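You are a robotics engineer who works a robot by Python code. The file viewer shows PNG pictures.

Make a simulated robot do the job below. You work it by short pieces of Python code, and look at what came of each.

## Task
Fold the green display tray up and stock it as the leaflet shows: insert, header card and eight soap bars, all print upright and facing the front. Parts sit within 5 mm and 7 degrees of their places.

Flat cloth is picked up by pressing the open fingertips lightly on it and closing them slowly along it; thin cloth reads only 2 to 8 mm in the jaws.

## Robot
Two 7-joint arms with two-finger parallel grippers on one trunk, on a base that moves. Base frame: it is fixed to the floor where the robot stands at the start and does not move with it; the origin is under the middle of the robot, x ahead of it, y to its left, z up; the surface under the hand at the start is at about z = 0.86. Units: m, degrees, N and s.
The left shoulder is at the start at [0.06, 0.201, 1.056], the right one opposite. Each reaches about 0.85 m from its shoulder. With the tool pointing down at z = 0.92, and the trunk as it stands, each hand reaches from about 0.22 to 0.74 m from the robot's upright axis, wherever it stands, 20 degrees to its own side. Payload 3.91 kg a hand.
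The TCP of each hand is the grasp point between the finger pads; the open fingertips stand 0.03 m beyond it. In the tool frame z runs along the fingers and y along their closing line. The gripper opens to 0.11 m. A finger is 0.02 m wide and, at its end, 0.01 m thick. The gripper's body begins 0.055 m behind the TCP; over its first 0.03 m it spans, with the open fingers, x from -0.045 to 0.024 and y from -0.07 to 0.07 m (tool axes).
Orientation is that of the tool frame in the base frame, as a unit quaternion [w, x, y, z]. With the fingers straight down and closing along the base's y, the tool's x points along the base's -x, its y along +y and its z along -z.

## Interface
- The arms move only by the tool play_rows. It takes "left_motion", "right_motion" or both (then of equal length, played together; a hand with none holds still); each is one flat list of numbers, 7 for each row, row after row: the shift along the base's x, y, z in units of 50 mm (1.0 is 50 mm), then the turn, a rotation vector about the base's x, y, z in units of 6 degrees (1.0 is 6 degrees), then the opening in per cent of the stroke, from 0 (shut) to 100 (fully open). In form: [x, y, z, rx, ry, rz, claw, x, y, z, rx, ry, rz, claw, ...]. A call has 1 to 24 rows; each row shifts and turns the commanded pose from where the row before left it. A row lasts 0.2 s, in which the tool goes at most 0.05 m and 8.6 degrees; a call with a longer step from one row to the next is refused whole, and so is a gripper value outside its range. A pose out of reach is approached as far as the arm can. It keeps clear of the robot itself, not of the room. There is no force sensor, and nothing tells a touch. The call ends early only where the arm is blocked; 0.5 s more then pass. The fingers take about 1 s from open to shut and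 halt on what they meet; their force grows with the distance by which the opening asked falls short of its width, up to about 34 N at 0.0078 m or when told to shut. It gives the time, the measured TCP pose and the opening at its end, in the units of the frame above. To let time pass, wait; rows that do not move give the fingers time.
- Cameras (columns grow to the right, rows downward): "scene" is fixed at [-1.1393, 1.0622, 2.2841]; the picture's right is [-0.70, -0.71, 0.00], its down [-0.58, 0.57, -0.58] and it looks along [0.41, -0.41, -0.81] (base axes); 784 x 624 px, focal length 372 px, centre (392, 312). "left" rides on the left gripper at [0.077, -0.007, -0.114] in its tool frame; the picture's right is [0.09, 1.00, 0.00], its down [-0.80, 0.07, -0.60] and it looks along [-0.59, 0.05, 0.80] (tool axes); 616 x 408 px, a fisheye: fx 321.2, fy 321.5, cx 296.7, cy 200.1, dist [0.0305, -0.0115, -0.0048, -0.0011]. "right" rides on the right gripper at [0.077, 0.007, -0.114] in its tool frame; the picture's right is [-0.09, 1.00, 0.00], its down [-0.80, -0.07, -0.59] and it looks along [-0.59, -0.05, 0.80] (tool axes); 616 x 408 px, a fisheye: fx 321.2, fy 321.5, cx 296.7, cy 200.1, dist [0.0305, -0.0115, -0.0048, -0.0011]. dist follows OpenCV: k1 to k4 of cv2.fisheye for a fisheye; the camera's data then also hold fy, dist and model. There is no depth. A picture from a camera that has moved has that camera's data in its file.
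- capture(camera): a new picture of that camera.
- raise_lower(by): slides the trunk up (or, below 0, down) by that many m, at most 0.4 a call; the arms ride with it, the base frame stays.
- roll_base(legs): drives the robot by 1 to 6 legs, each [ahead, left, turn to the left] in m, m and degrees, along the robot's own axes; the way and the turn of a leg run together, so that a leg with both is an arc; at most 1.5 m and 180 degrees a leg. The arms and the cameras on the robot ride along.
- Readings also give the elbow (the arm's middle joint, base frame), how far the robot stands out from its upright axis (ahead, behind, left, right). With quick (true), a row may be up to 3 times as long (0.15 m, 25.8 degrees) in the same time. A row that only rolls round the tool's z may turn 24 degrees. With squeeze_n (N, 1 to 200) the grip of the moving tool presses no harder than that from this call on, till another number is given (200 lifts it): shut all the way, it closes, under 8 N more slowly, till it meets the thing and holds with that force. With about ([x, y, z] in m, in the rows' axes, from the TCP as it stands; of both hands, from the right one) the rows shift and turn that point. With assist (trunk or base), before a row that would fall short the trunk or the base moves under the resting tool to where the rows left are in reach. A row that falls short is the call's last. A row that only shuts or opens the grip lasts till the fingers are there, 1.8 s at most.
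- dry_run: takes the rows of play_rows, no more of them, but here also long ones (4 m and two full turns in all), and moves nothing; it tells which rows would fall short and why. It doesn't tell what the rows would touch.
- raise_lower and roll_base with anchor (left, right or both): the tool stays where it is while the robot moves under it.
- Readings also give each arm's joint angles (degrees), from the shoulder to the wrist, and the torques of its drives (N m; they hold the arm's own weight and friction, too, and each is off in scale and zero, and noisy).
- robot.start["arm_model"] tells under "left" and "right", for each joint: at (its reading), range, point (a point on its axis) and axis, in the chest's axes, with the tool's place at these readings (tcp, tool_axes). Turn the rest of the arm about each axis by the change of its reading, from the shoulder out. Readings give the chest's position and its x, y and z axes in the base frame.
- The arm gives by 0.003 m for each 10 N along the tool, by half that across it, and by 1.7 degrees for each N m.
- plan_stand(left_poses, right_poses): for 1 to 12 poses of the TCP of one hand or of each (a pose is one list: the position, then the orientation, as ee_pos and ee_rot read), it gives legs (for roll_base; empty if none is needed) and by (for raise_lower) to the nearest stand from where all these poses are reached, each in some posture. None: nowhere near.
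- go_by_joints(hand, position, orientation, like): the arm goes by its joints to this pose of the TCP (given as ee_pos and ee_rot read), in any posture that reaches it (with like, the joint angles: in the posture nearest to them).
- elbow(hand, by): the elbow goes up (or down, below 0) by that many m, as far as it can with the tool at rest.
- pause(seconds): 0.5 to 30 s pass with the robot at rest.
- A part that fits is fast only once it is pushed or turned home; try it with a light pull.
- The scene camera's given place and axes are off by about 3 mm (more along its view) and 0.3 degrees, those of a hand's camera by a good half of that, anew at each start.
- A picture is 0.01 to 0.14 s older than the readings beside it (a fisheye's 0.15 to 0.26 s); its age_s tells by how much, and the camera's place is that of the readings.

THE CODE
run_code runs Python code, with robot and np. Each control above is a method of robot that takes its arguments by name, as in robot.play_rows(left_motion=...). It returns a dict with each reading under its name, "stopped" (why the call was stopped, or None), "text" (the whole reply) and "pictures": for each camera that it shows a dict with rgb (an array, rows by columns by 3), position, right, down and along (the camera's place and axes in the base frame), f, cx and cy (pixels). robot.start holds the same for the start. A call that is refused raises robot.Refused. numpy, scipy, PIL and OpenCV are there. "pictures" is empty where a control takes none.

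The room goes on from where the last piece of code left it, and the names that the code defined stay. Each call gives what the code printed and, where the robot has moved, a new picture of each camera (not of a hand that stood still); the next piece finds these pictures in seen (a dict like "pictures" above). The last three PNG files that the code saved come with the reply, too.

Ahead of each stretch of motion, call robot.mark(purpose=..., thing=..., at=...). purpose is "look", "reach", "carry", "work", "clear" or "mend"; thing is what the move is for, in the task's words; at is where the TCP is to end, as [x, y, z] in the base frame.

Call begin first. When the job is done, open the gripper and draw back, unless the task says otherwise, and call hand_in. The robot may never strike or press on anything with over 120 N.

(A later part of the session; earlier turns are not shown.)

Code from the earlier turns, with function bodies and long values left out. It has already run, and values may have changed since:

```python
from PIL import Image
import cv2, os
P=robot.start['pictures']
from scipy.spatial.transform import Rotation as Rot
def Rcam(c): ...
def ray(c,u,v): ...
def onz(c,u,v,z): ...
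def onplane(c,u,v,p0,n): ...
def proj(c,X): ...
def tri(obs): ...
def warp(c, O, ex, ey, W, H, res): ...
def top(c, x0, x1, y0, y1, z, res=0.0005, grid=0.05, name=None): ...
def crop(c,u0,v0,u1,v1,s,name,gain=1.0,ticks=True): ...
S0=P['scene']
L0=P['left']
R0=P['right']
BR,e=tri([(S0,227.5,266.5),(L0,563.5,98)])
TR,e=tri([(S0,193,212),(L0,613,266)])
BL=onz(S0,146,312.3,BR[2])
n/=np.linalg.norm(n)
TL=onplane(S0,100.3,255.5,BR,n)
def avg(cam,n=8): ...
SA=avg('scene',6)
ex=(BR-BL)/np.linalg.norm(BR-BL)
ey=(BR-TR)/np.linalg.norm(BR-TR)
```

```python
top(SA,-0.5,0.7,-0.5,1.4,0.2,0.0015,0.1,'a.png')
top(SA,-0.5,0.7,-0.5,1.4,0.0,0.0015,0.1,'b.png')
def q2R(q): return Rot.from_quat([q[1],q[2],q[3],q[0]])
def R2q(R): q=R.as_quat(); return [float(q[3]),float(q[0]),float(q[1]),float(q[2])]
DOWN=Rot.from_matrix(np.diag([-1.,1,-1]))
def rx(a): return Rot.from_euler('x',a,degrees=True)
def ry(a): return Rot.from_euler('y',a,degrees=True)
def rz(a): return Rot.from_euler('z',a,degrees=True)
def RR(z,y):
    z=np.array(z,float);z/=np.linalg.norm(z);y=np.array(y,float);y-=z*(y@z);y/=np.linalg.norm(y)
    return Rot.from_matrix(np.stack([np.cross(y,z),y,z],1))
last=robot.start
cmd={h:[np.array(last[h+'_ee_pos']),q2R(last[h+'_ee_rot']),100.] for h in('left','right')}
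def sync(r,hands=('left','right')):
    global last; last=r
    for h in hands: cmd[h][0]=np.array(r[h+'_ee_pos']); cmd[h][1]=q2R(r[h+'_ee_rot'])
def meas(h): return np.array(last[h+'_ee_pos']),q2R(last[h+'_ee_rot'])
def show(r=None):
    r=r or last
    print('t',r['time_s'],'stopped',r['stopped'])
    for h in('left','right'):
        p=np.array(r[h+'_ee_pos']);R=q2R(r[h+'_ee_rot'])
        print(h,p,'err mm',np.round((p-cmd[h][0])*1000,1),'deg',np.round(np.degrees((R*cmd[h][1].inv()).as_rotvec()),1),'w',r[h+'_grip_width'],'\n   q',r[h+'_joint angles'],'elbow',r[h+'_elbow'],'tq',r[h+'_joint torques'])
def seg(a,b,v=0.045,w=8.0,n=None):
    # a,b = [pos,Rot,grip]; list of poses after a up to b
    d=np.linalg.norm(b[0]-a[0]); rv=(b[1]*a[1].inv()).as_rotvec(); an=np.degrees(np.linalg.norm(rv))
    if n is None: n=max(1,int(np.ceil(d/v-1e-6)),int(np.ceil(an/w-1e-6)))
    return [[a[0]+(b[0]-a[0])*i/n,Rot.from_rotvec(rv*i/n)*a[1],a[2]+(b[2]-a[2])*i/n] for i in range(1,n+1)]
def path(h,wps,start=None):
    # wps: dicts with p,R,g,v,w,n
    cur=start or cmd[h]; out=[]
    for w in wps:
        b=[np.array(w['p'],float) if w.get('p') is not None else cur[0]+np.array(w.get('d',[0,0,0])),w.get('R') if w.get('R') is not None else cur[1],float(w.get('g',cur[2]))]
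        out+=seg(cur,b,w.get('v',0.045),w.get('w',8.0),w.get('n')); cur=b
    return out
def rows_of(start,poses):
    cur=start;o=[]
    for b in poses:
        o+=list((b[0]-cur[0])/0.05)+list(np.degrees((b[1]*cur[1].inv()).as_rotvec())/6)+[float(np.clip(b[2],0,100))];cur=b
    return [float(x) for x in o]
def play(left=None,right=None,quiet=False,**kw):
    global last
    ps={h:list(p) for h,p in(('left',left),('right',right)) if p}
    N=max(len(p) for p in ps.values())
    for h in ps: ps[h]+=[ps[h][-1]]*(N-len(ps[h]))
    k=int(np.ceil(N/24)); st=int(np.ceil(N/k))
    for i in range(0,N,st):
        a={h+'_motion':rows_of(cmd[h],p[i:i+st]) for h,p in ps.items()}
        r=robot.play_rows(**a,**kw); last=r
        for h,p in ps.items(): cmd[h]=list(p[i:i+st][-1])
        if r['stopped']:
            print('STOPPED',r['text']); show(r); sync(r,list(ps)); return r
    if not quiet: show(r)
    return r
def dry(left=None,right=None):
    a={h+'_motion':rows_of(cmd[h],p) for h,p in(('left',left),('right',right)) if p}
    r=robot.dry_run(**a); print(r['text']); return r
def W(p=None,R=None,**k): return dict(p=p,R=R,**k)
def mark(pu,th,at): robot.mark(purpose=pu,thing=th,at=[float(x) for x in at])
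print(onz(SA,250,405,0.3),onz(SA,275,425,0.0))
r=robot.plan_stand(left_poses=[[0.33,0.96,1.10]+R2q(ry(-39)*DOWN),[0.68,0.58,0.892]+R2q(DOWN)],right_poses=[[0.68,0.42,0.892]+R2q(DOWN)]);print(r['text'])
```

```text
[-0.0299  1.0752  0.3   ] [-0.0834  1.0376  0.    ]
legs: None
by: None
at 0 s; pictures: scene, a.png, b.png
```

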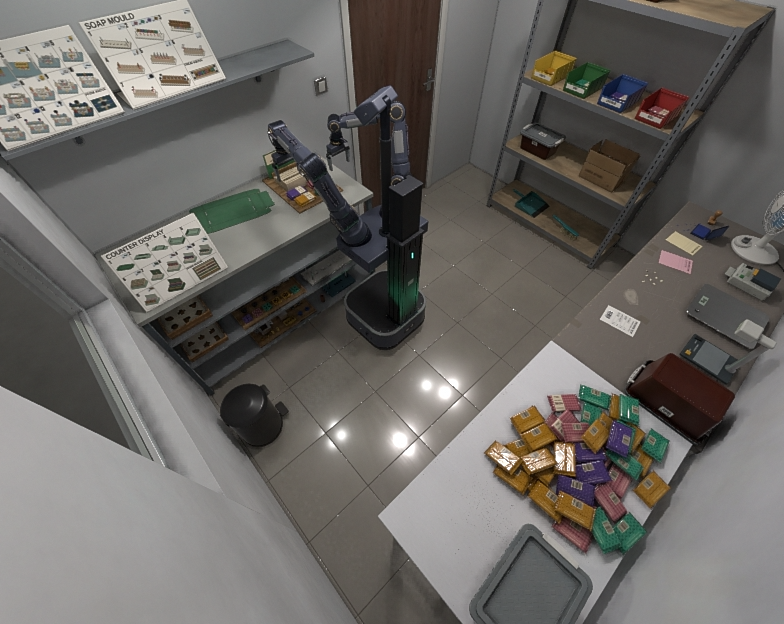

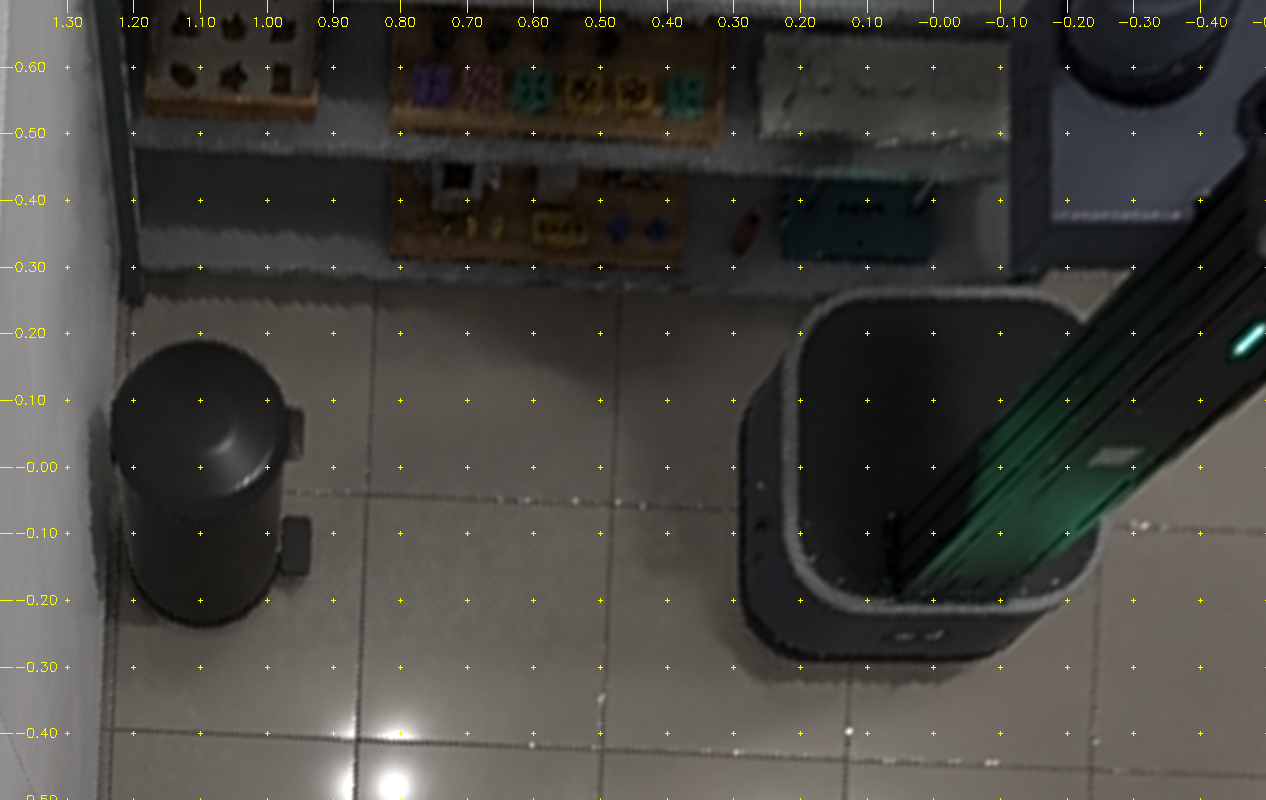

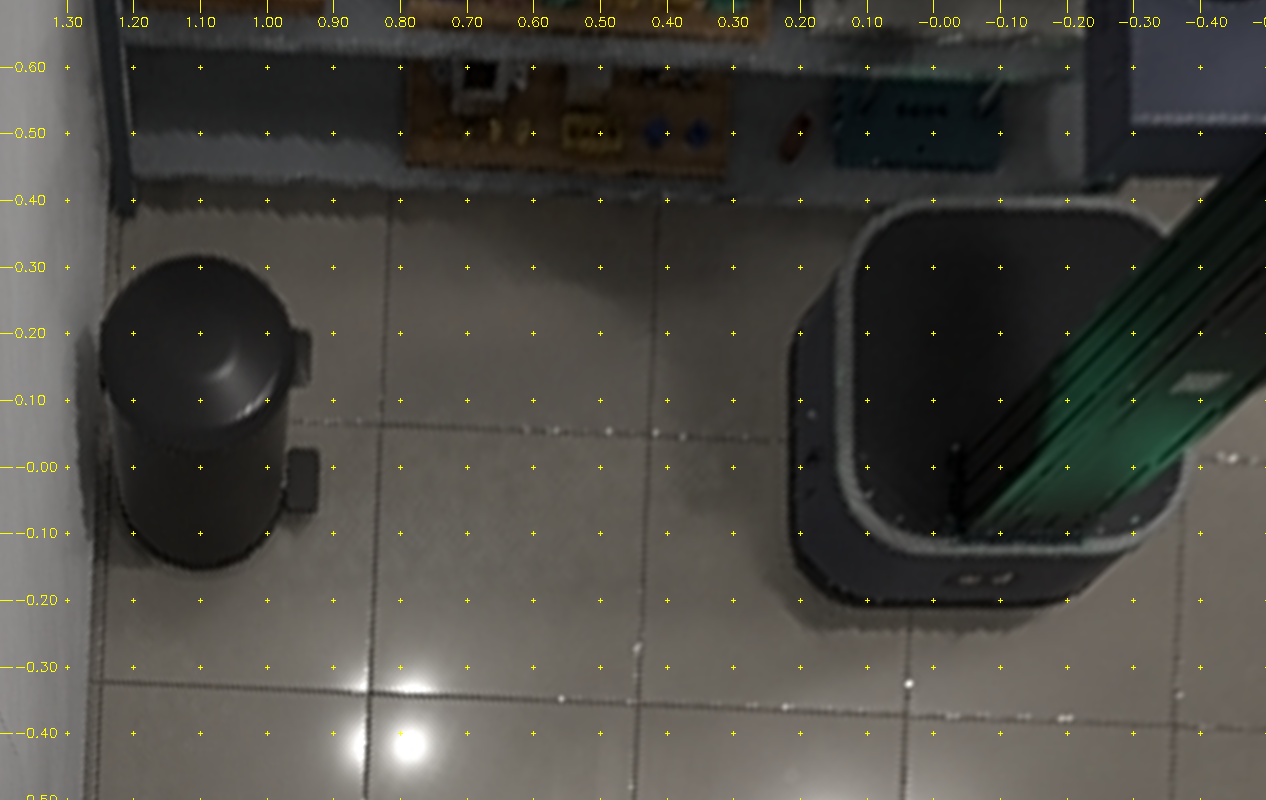

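```python
mark('reach','green display tray',[0.43,0.73,1.195])
r=robot.roll_base(legs=[[0.045,0.46,0]]);sync(r);print(r['text'])
dry(left=path('left',[W([0.34,0.955,1.10],ry(-39)*DOWN)]))
```

```text
time_s: 2.9
left_ee_pos: [0.4312, 0.7397, 1.1955]
left_ee_rot: [-0.001, -0.002, 1.0, 0.0]
left_grip_width: 0.1099
left_joint angles: [-8.8, 3.3, 0.5, 84.6, -19.9, 95.1, 7.9]
left_joint torques: [-1.59, -6.12, 1.71, -6.42, 0.03, -0.02, -0.04]
left_elbow: [0.1234, 0.7822, 1.3739]
right_ee_pos: [0.419, 0.4339, 1.1197]
right_ee_rot: [-0.001, -0.001, 1.0, -0.001]
right_grip_width: 0.11
right_joint angles: [-18.8, 21.4, 25.7, 93.5, -23.6, 82.4, 50.4]
right_joint torques: [-3.65, -9.23, 2.57, -6.0, -0.06, 0.16, 0.06]
right_elbow: [0.2238, 0.193, 1.3647]
trunk travel left (down, up): [-0.5, 0.09]
robot x, y, heading: [0.04, 0.4693, 0.2]
stands out: [0.434, 0.287, 0.38, 0.346]
chest position: [0.0456, 0.4666, 1.0559]
chest axes: [[1.0, 0.0037, -0.0013], [-0.0037, 1.0, 0.0002], [0.0013, -0.0002, 1.0]]
every row is in reach
at 3 s; pictures: scene, right, left
```

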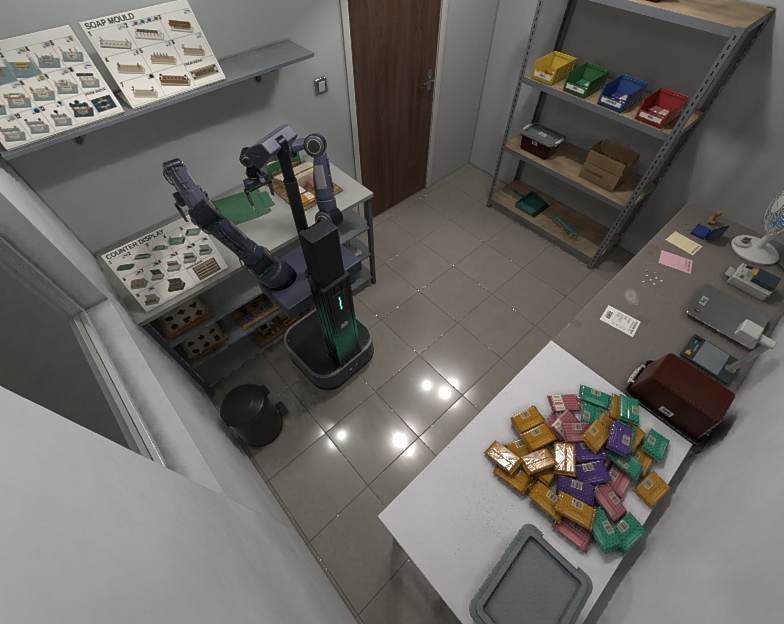

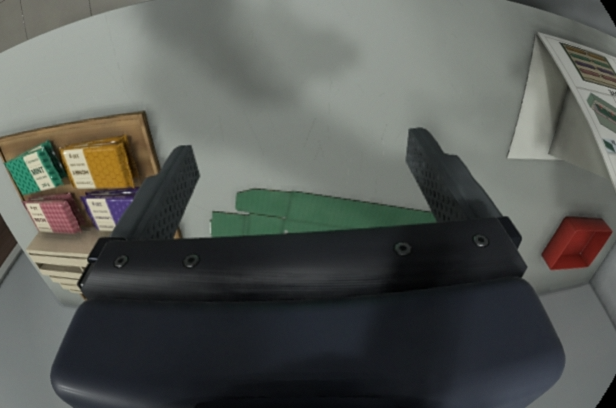

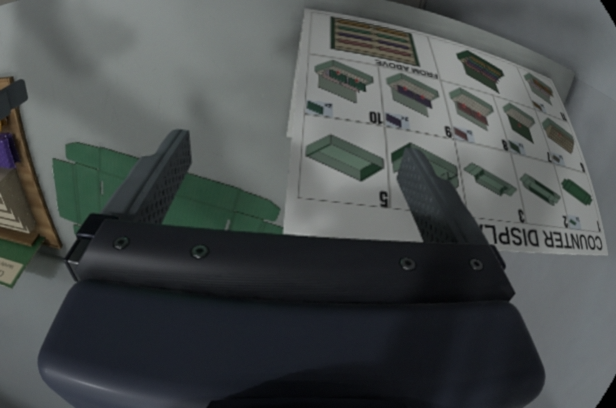

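```python
L1=avg('left',6);R1=avg('right',6);S1=avg('scene',4)
def leaf(c,name,res=0.0003,gain=1.6):
    im=warp(c,TL,ex,ey,np.linalg.norm(BR-BL),np.linalg.norm(BR-TR),res)
    Image.fromarray(np.clip(im*gain,0,255).astype(np.uint8)).save(name)
leaf(L1,'a.png')
crop(S1,255,140,355,220,12,'b.png',1.2)
top(R1,0.4,1.0,-0.15,0.35,0.89,0.0005,0.05,'c.png')
```

```text
at 3 s; pictures: a.png, b.png, c.png
```

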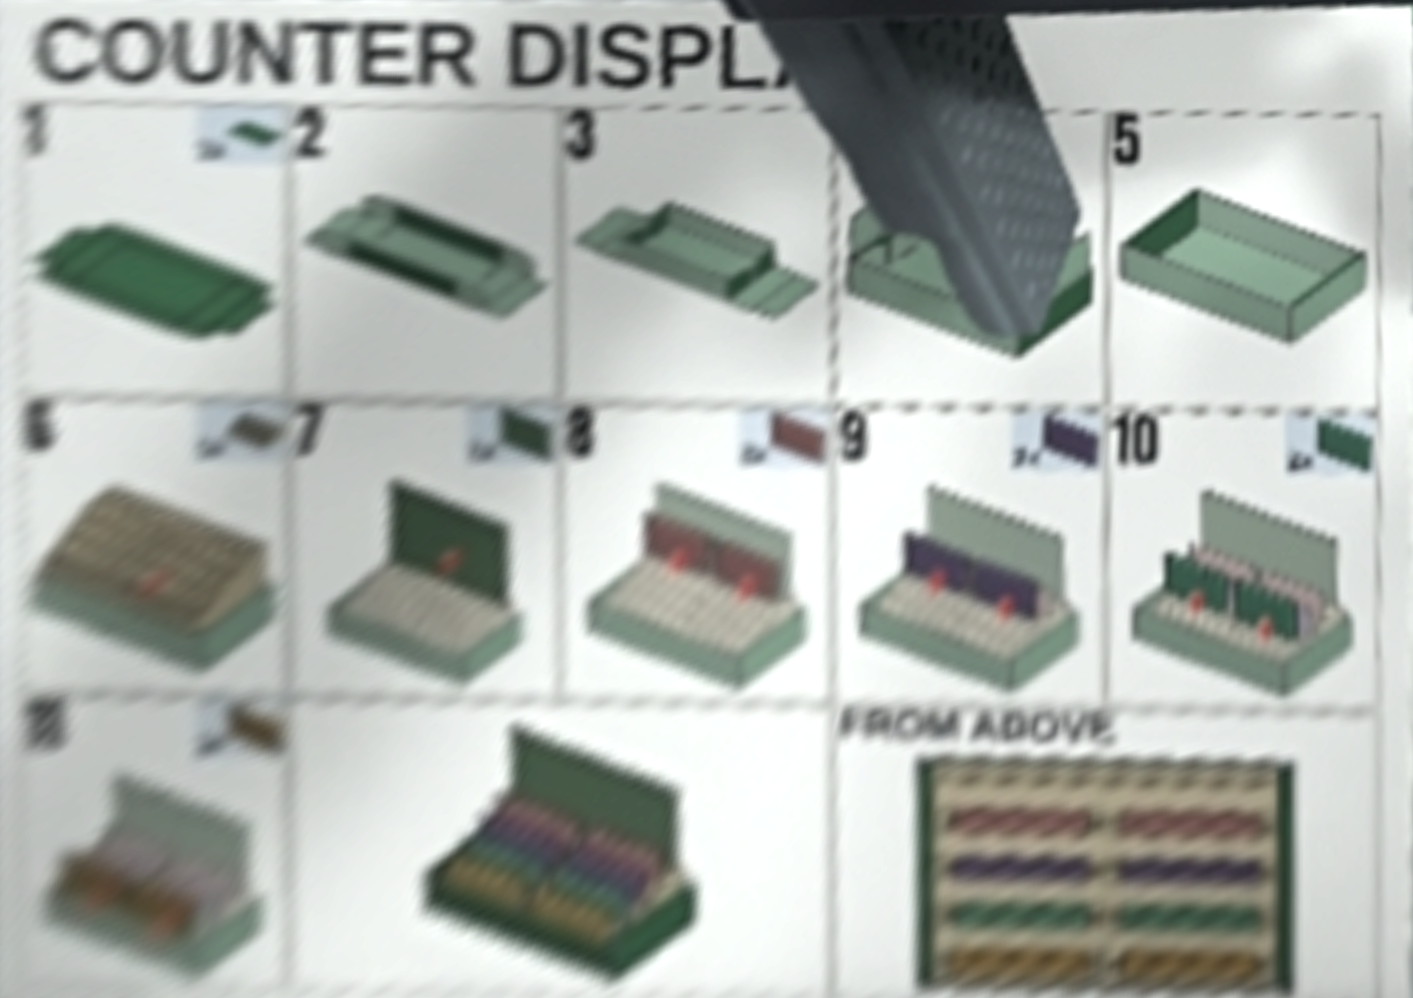

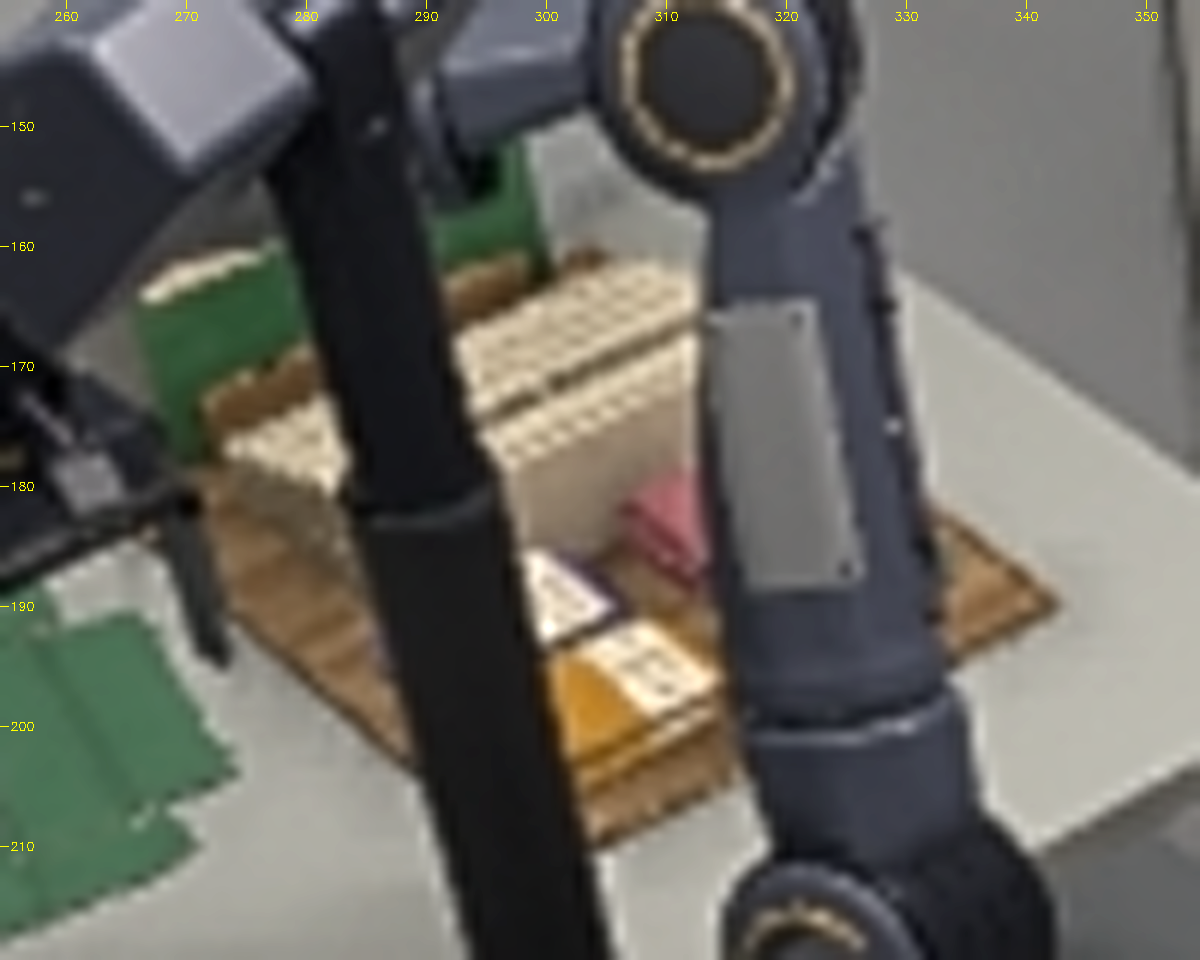

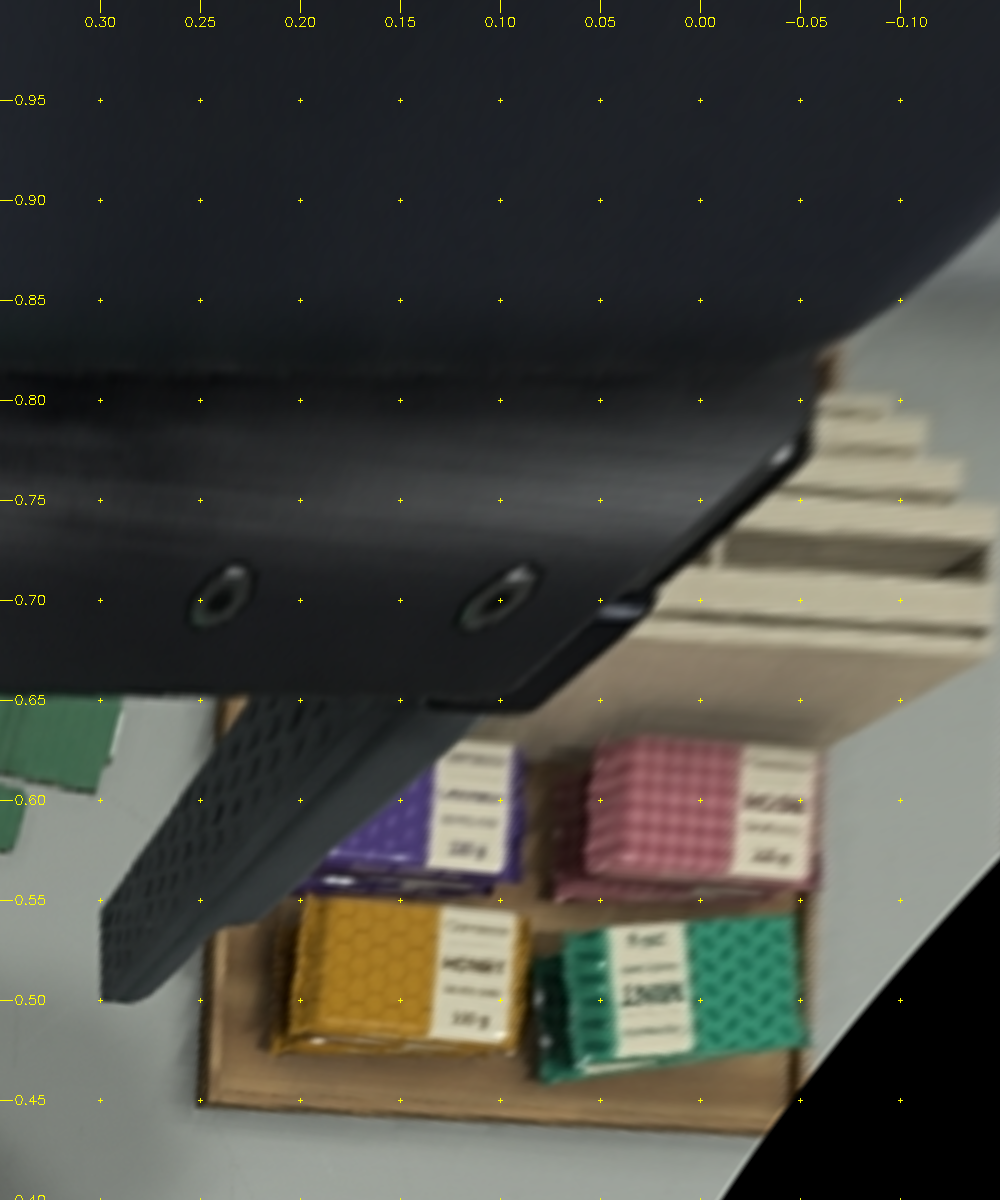

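```python
pl=path('left',[W([0.47,0.66,1.17],ry(-10)*DOWN),W([0.60,0.61,1.04],ry(-30)*DOWN)])
pr=path('right',[W([0.58,0.37,1.04],ry(-30)*DOWN,n=len(pl))])
dry(pl,pr)
mark('reach','green display tray',[0.60,0.61,1.04])
r=play(pl,pr)
L2=avg('left',6);R2=avg('right',6)
top(L2,0.55,1.0,0.2,0.85,0.862,0.0005,0.05,'a.png')
top(R2,0.55,1.0,0.2,0.85,0.862,0.0005,0.05,'b.png')
```

```text
every row is in reach
t 5.0 stopped None
left [0.5995 0.6109 1.0402] err mm [-0.5  0.9  0.2] deg [-0.2 -0.1 -0.2] w 0.1099 
   q [-16.5, 25.6, -0.7, 97.9, -42.1, 38.1, 39.8] elbow [0.2452, 0.7356, 1.3558] tq [-3.37, -10.44, 1.65, -6.37, -0.2, -0.54, -0.06]
right [0.5796 0.3714 1.039 ] err mm [-0.4  1.4 -1. ] deg [0.  0.3 0.4] w 0.11 
   q [-12.6, 27.1, 12.6, 100.1, -53.2, 43.6, 54.2] elbow [0.2561, 0.1936, 1.3496] tq [-4.18, -11.58, 2.24, -5.97, -0.35, -0.26, 0.05]
at 5 s; pictures: scene, right, left, a.png, b.png
```

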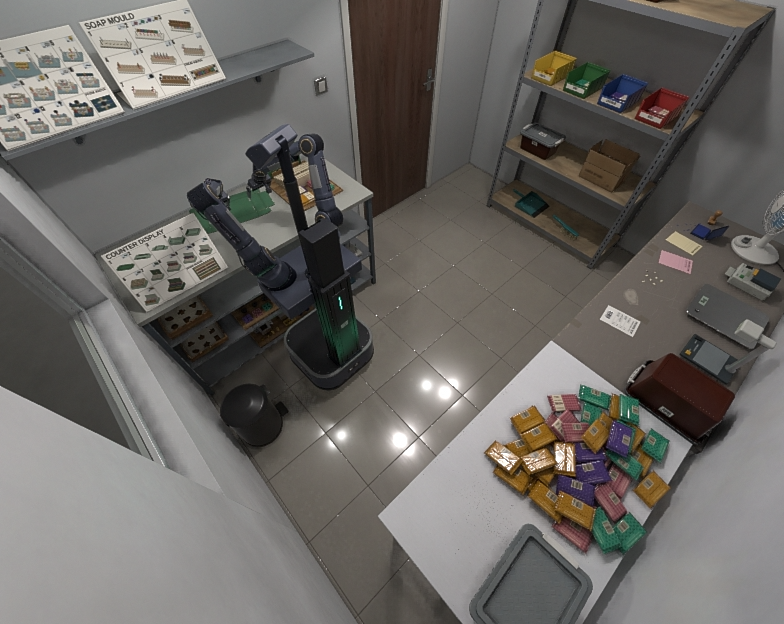

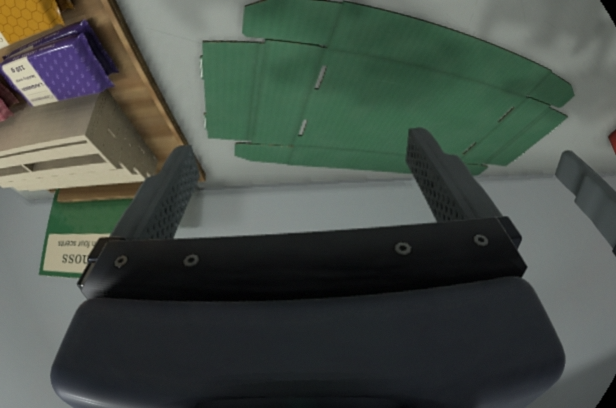

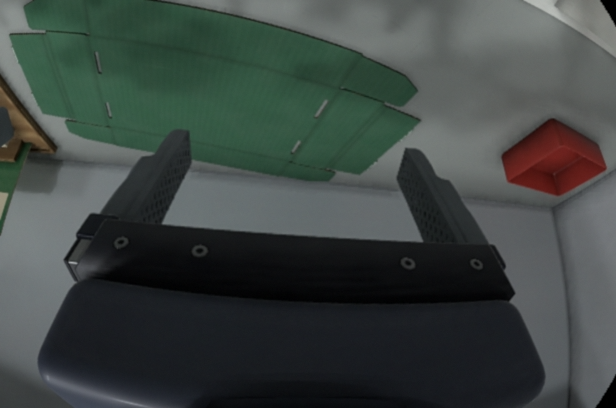

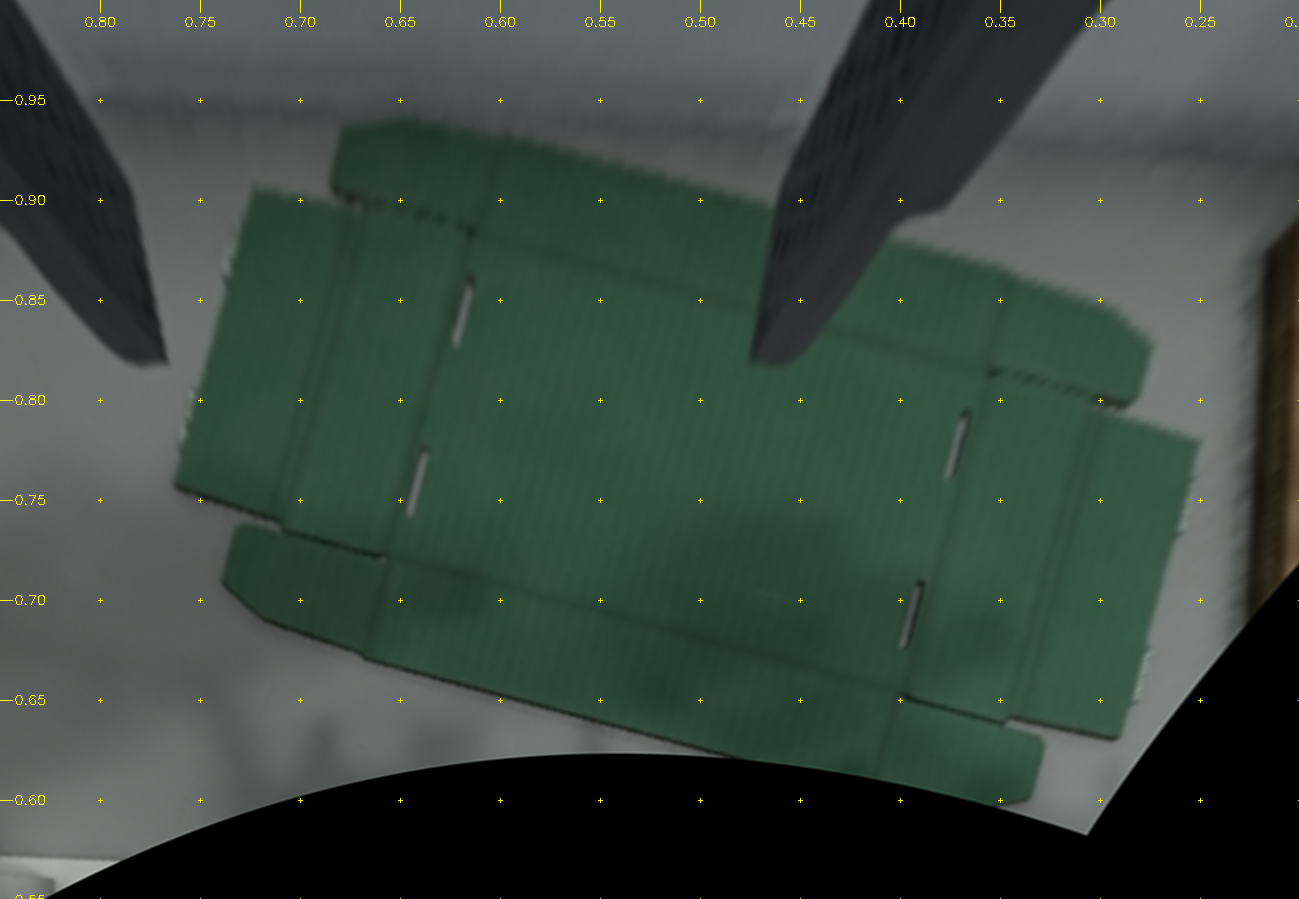

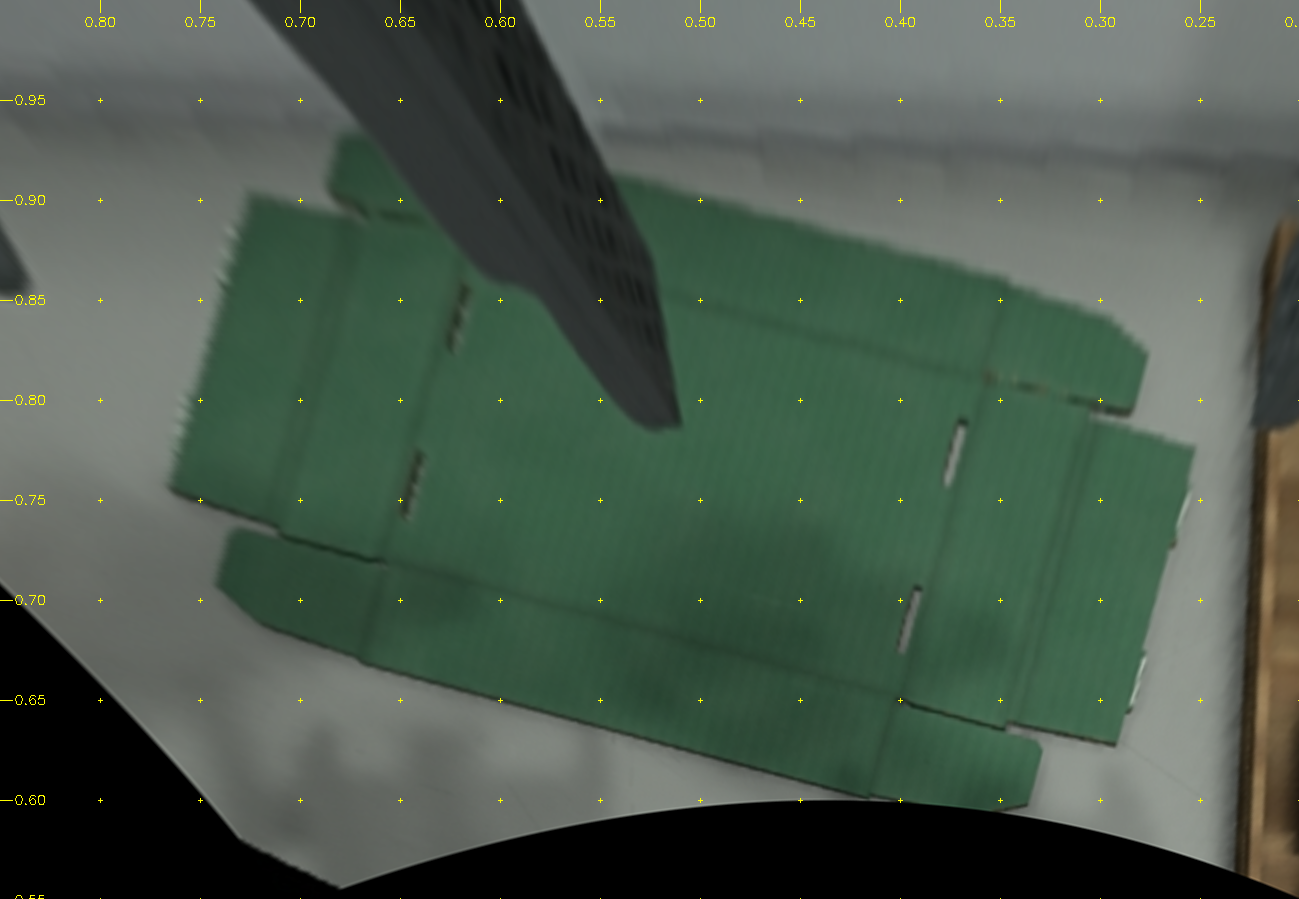

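```python
crop(R2,185,0,385,180,7,'a.png',1.5)
crop(L2,260,20,450,195,7,'b.png',1.8)
crop(R2,0,0,220,290,5,'c.png',1.3)
```

```text
at 5 s; pictures: a.png, b.png, c.png
```

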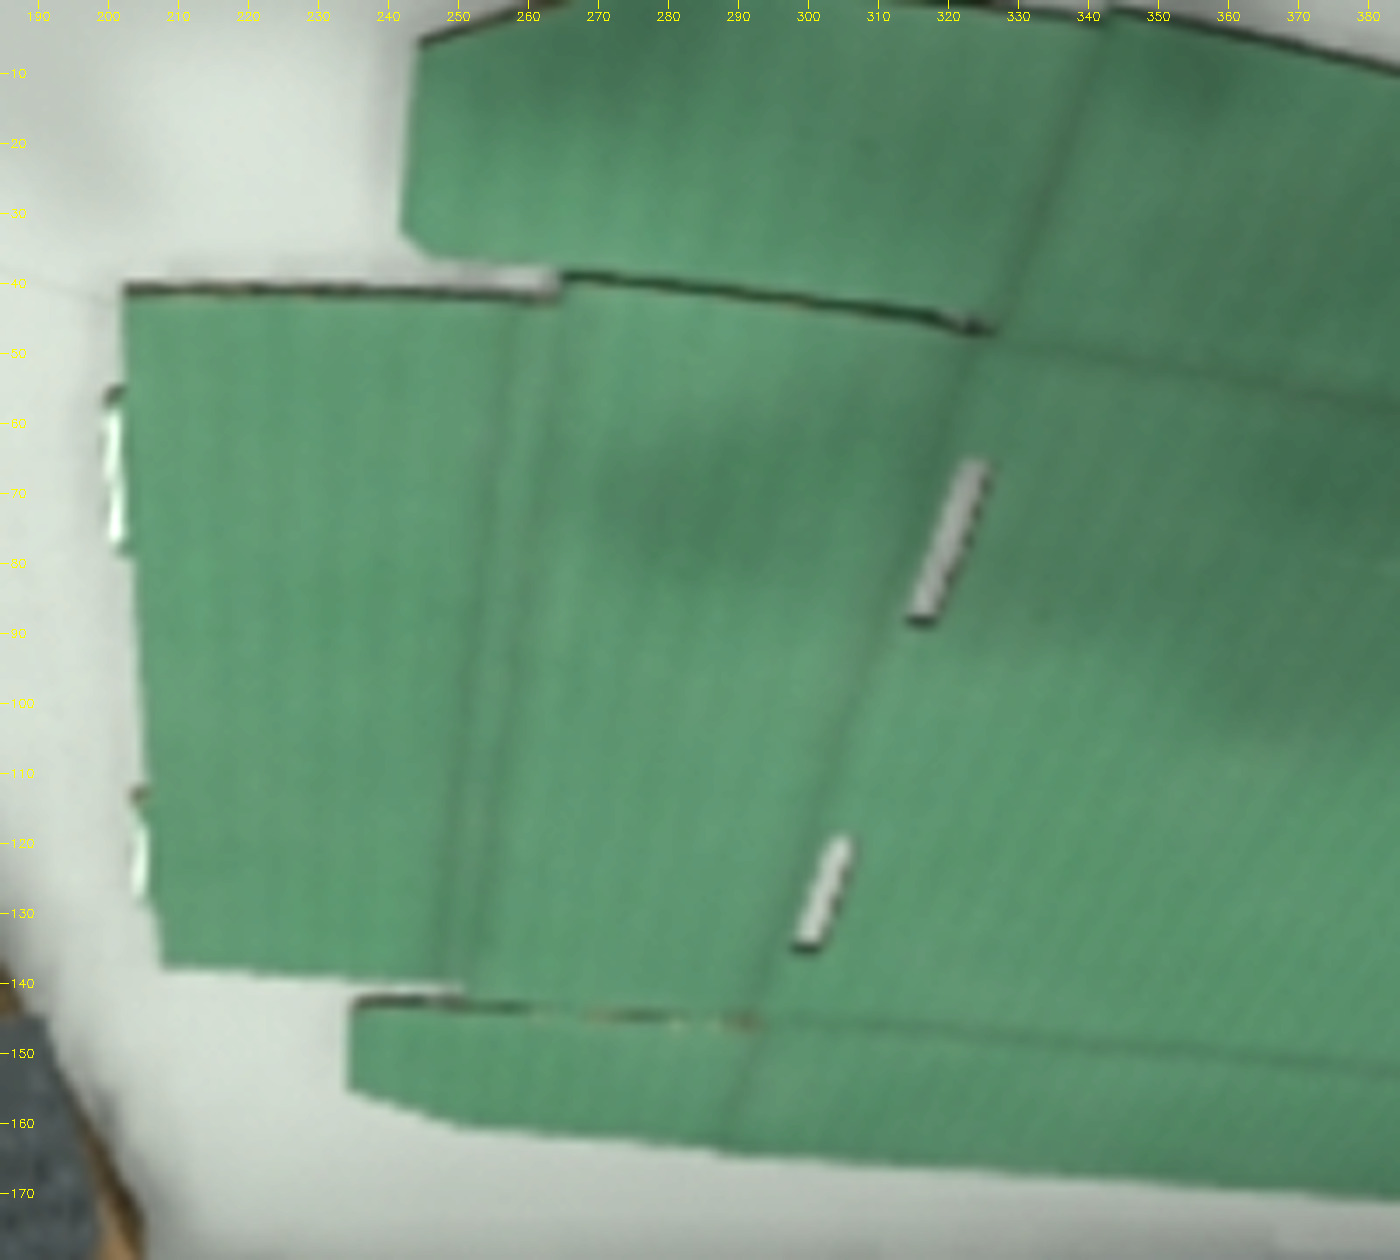

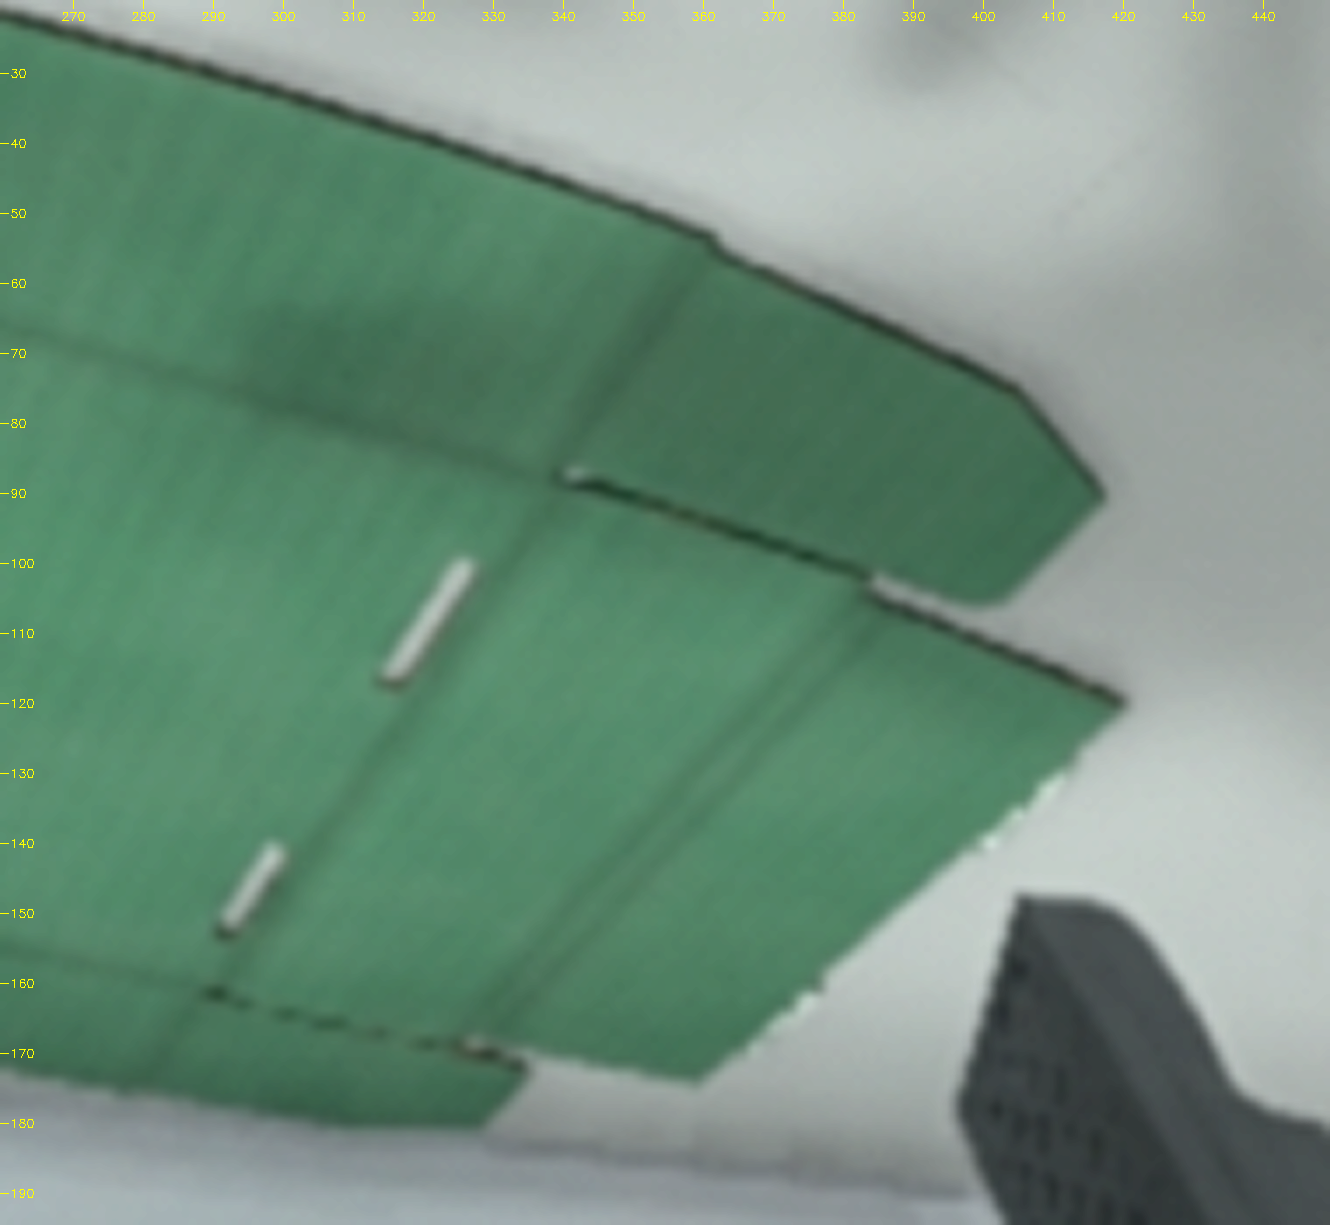

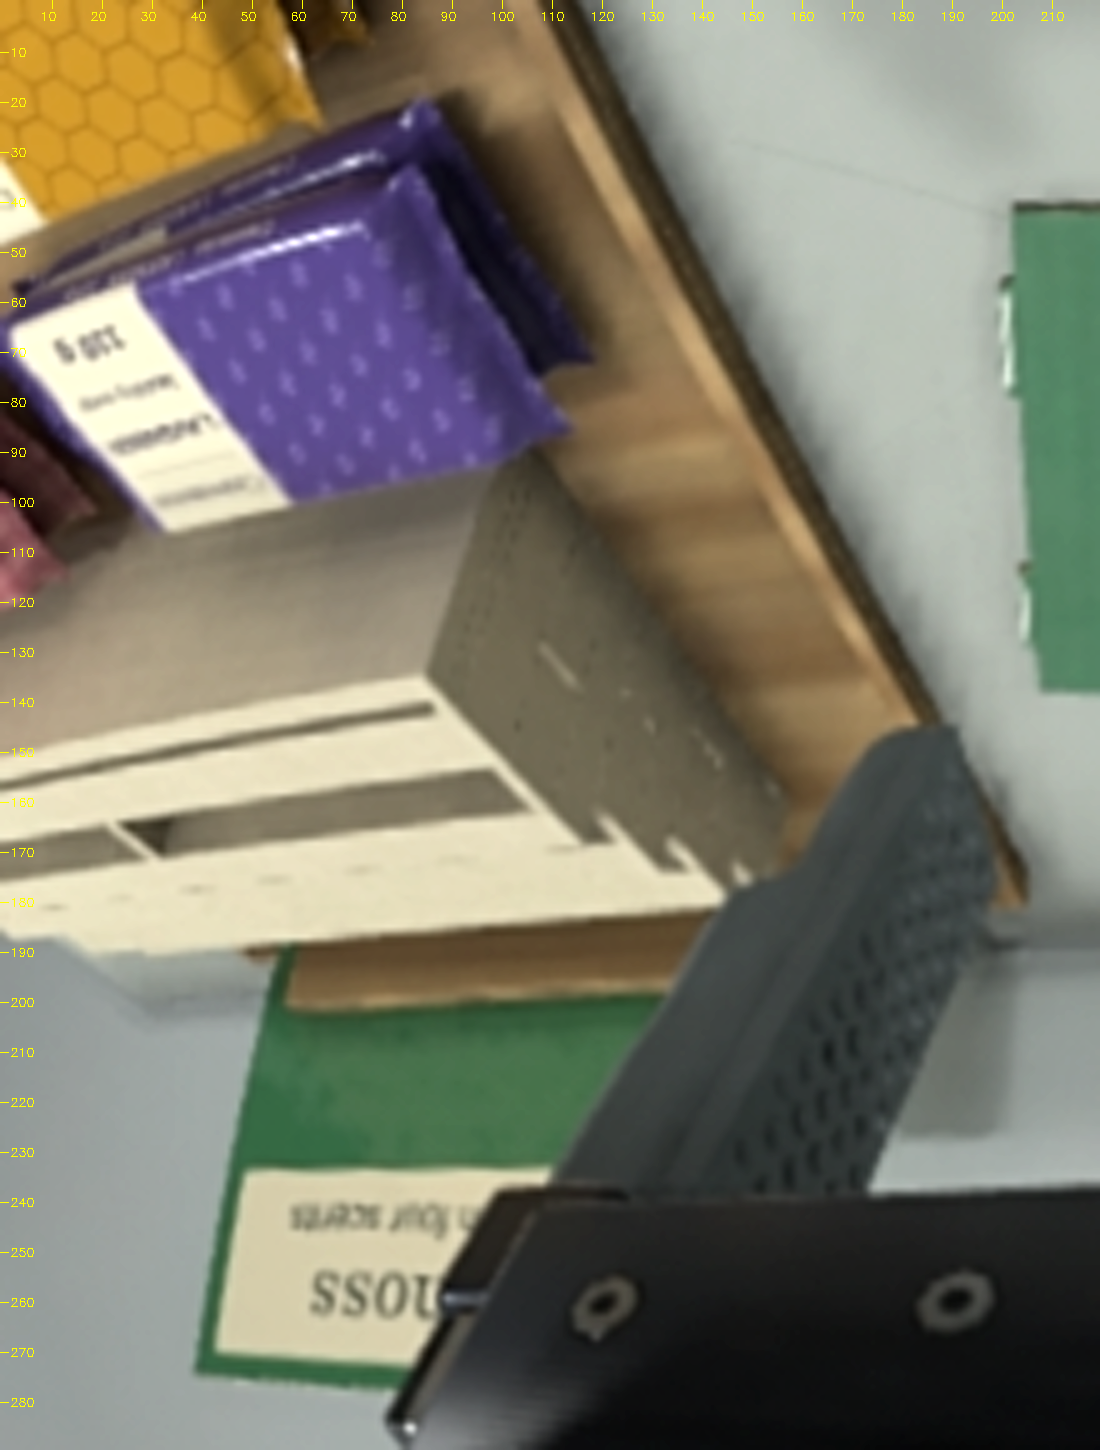

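```python
# corresponding points from the top views (pixel in top view -> world on z=.862 -> camera pixel)
def tv(c,u,v,x1=1.0,y1=0.85,res=0.0005,z=0.862): 
    X=np.array([x1-v*res,y1-u*res,z]); return (c,*proj(c,X))
feat={'innerL_near':((174,486),(168,488)),'innerL_far':((253,185),(248,191)),'innerR_near':((1118,739),(1116,745)),'innerR_far':((1199,441),(1195,447)),
'baseNL':((386,559),(384,562)),'baseNR':((902,695),(903,701)),'baseFR':((992,371),(987,376)),'earNL':((221,582),(215,585)),'earNR':((1031,799),(1028,804)),'earFR':((1153,345),(1148,353)),'wallNL':((365,659),(361,662))}
for k,(a,b) in feat.items():
    X,e=tri([tv(L2,*a),tv(R2,*b)]);print(k,X,e)
crop(L2,0,0,200,160,7,'a.png',1.8)
crop(R2,400,20,600,190,7,'b.png',1.6)
```

```text
innerL_near [0.7519 0.7604 0.8657] [array([ 0.1, -0.4]), array([-0. ,  0.3])]
innerL_far [0.8988 0.7212 0.8659] [array([ 0.1, -0.5]), array([0. , 0.4])]
innerR_near [0.6292 0.2916 0.8617] [array([-0. , -1.1]), array([0.1, 1.3])]
innerR_far [0.7774 0.2524 0.8625] [array([ 0. , -0.6]), array([0.1, 0.7])]
baseNL [0.7181 0.6566 0.8635] [array([ 0.1, -0.5]), array([-0. ,  0.4])]
baseNR [0.652  0.3986 0.8608] [array([ 0. , -1.1]), array([0. , 1.2])]
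baseFR [0.8106 0.3566 0.8639] [array([ 0. , -0.5]), array([0. , 0.6])]
earNL [0.7043 0.7371 0.8659] [array([ 0.1, -0.6]), array([-0.1,  0.5])]
earNR [0.5989 0.336  0.8627] [array([-0. , -1.1]), array([0.1, 1.3])]
earFR [0.8244 0.2759 0.8628] [array([ 0. , -0.7]), array([0.1, 0.8])]
wallNL [0.6675 0.6668 0.8646] [array([ 0.1, -0.7]), array([-0.1,  0.5])]
at 5 s; pictures: a.png, b.png
```

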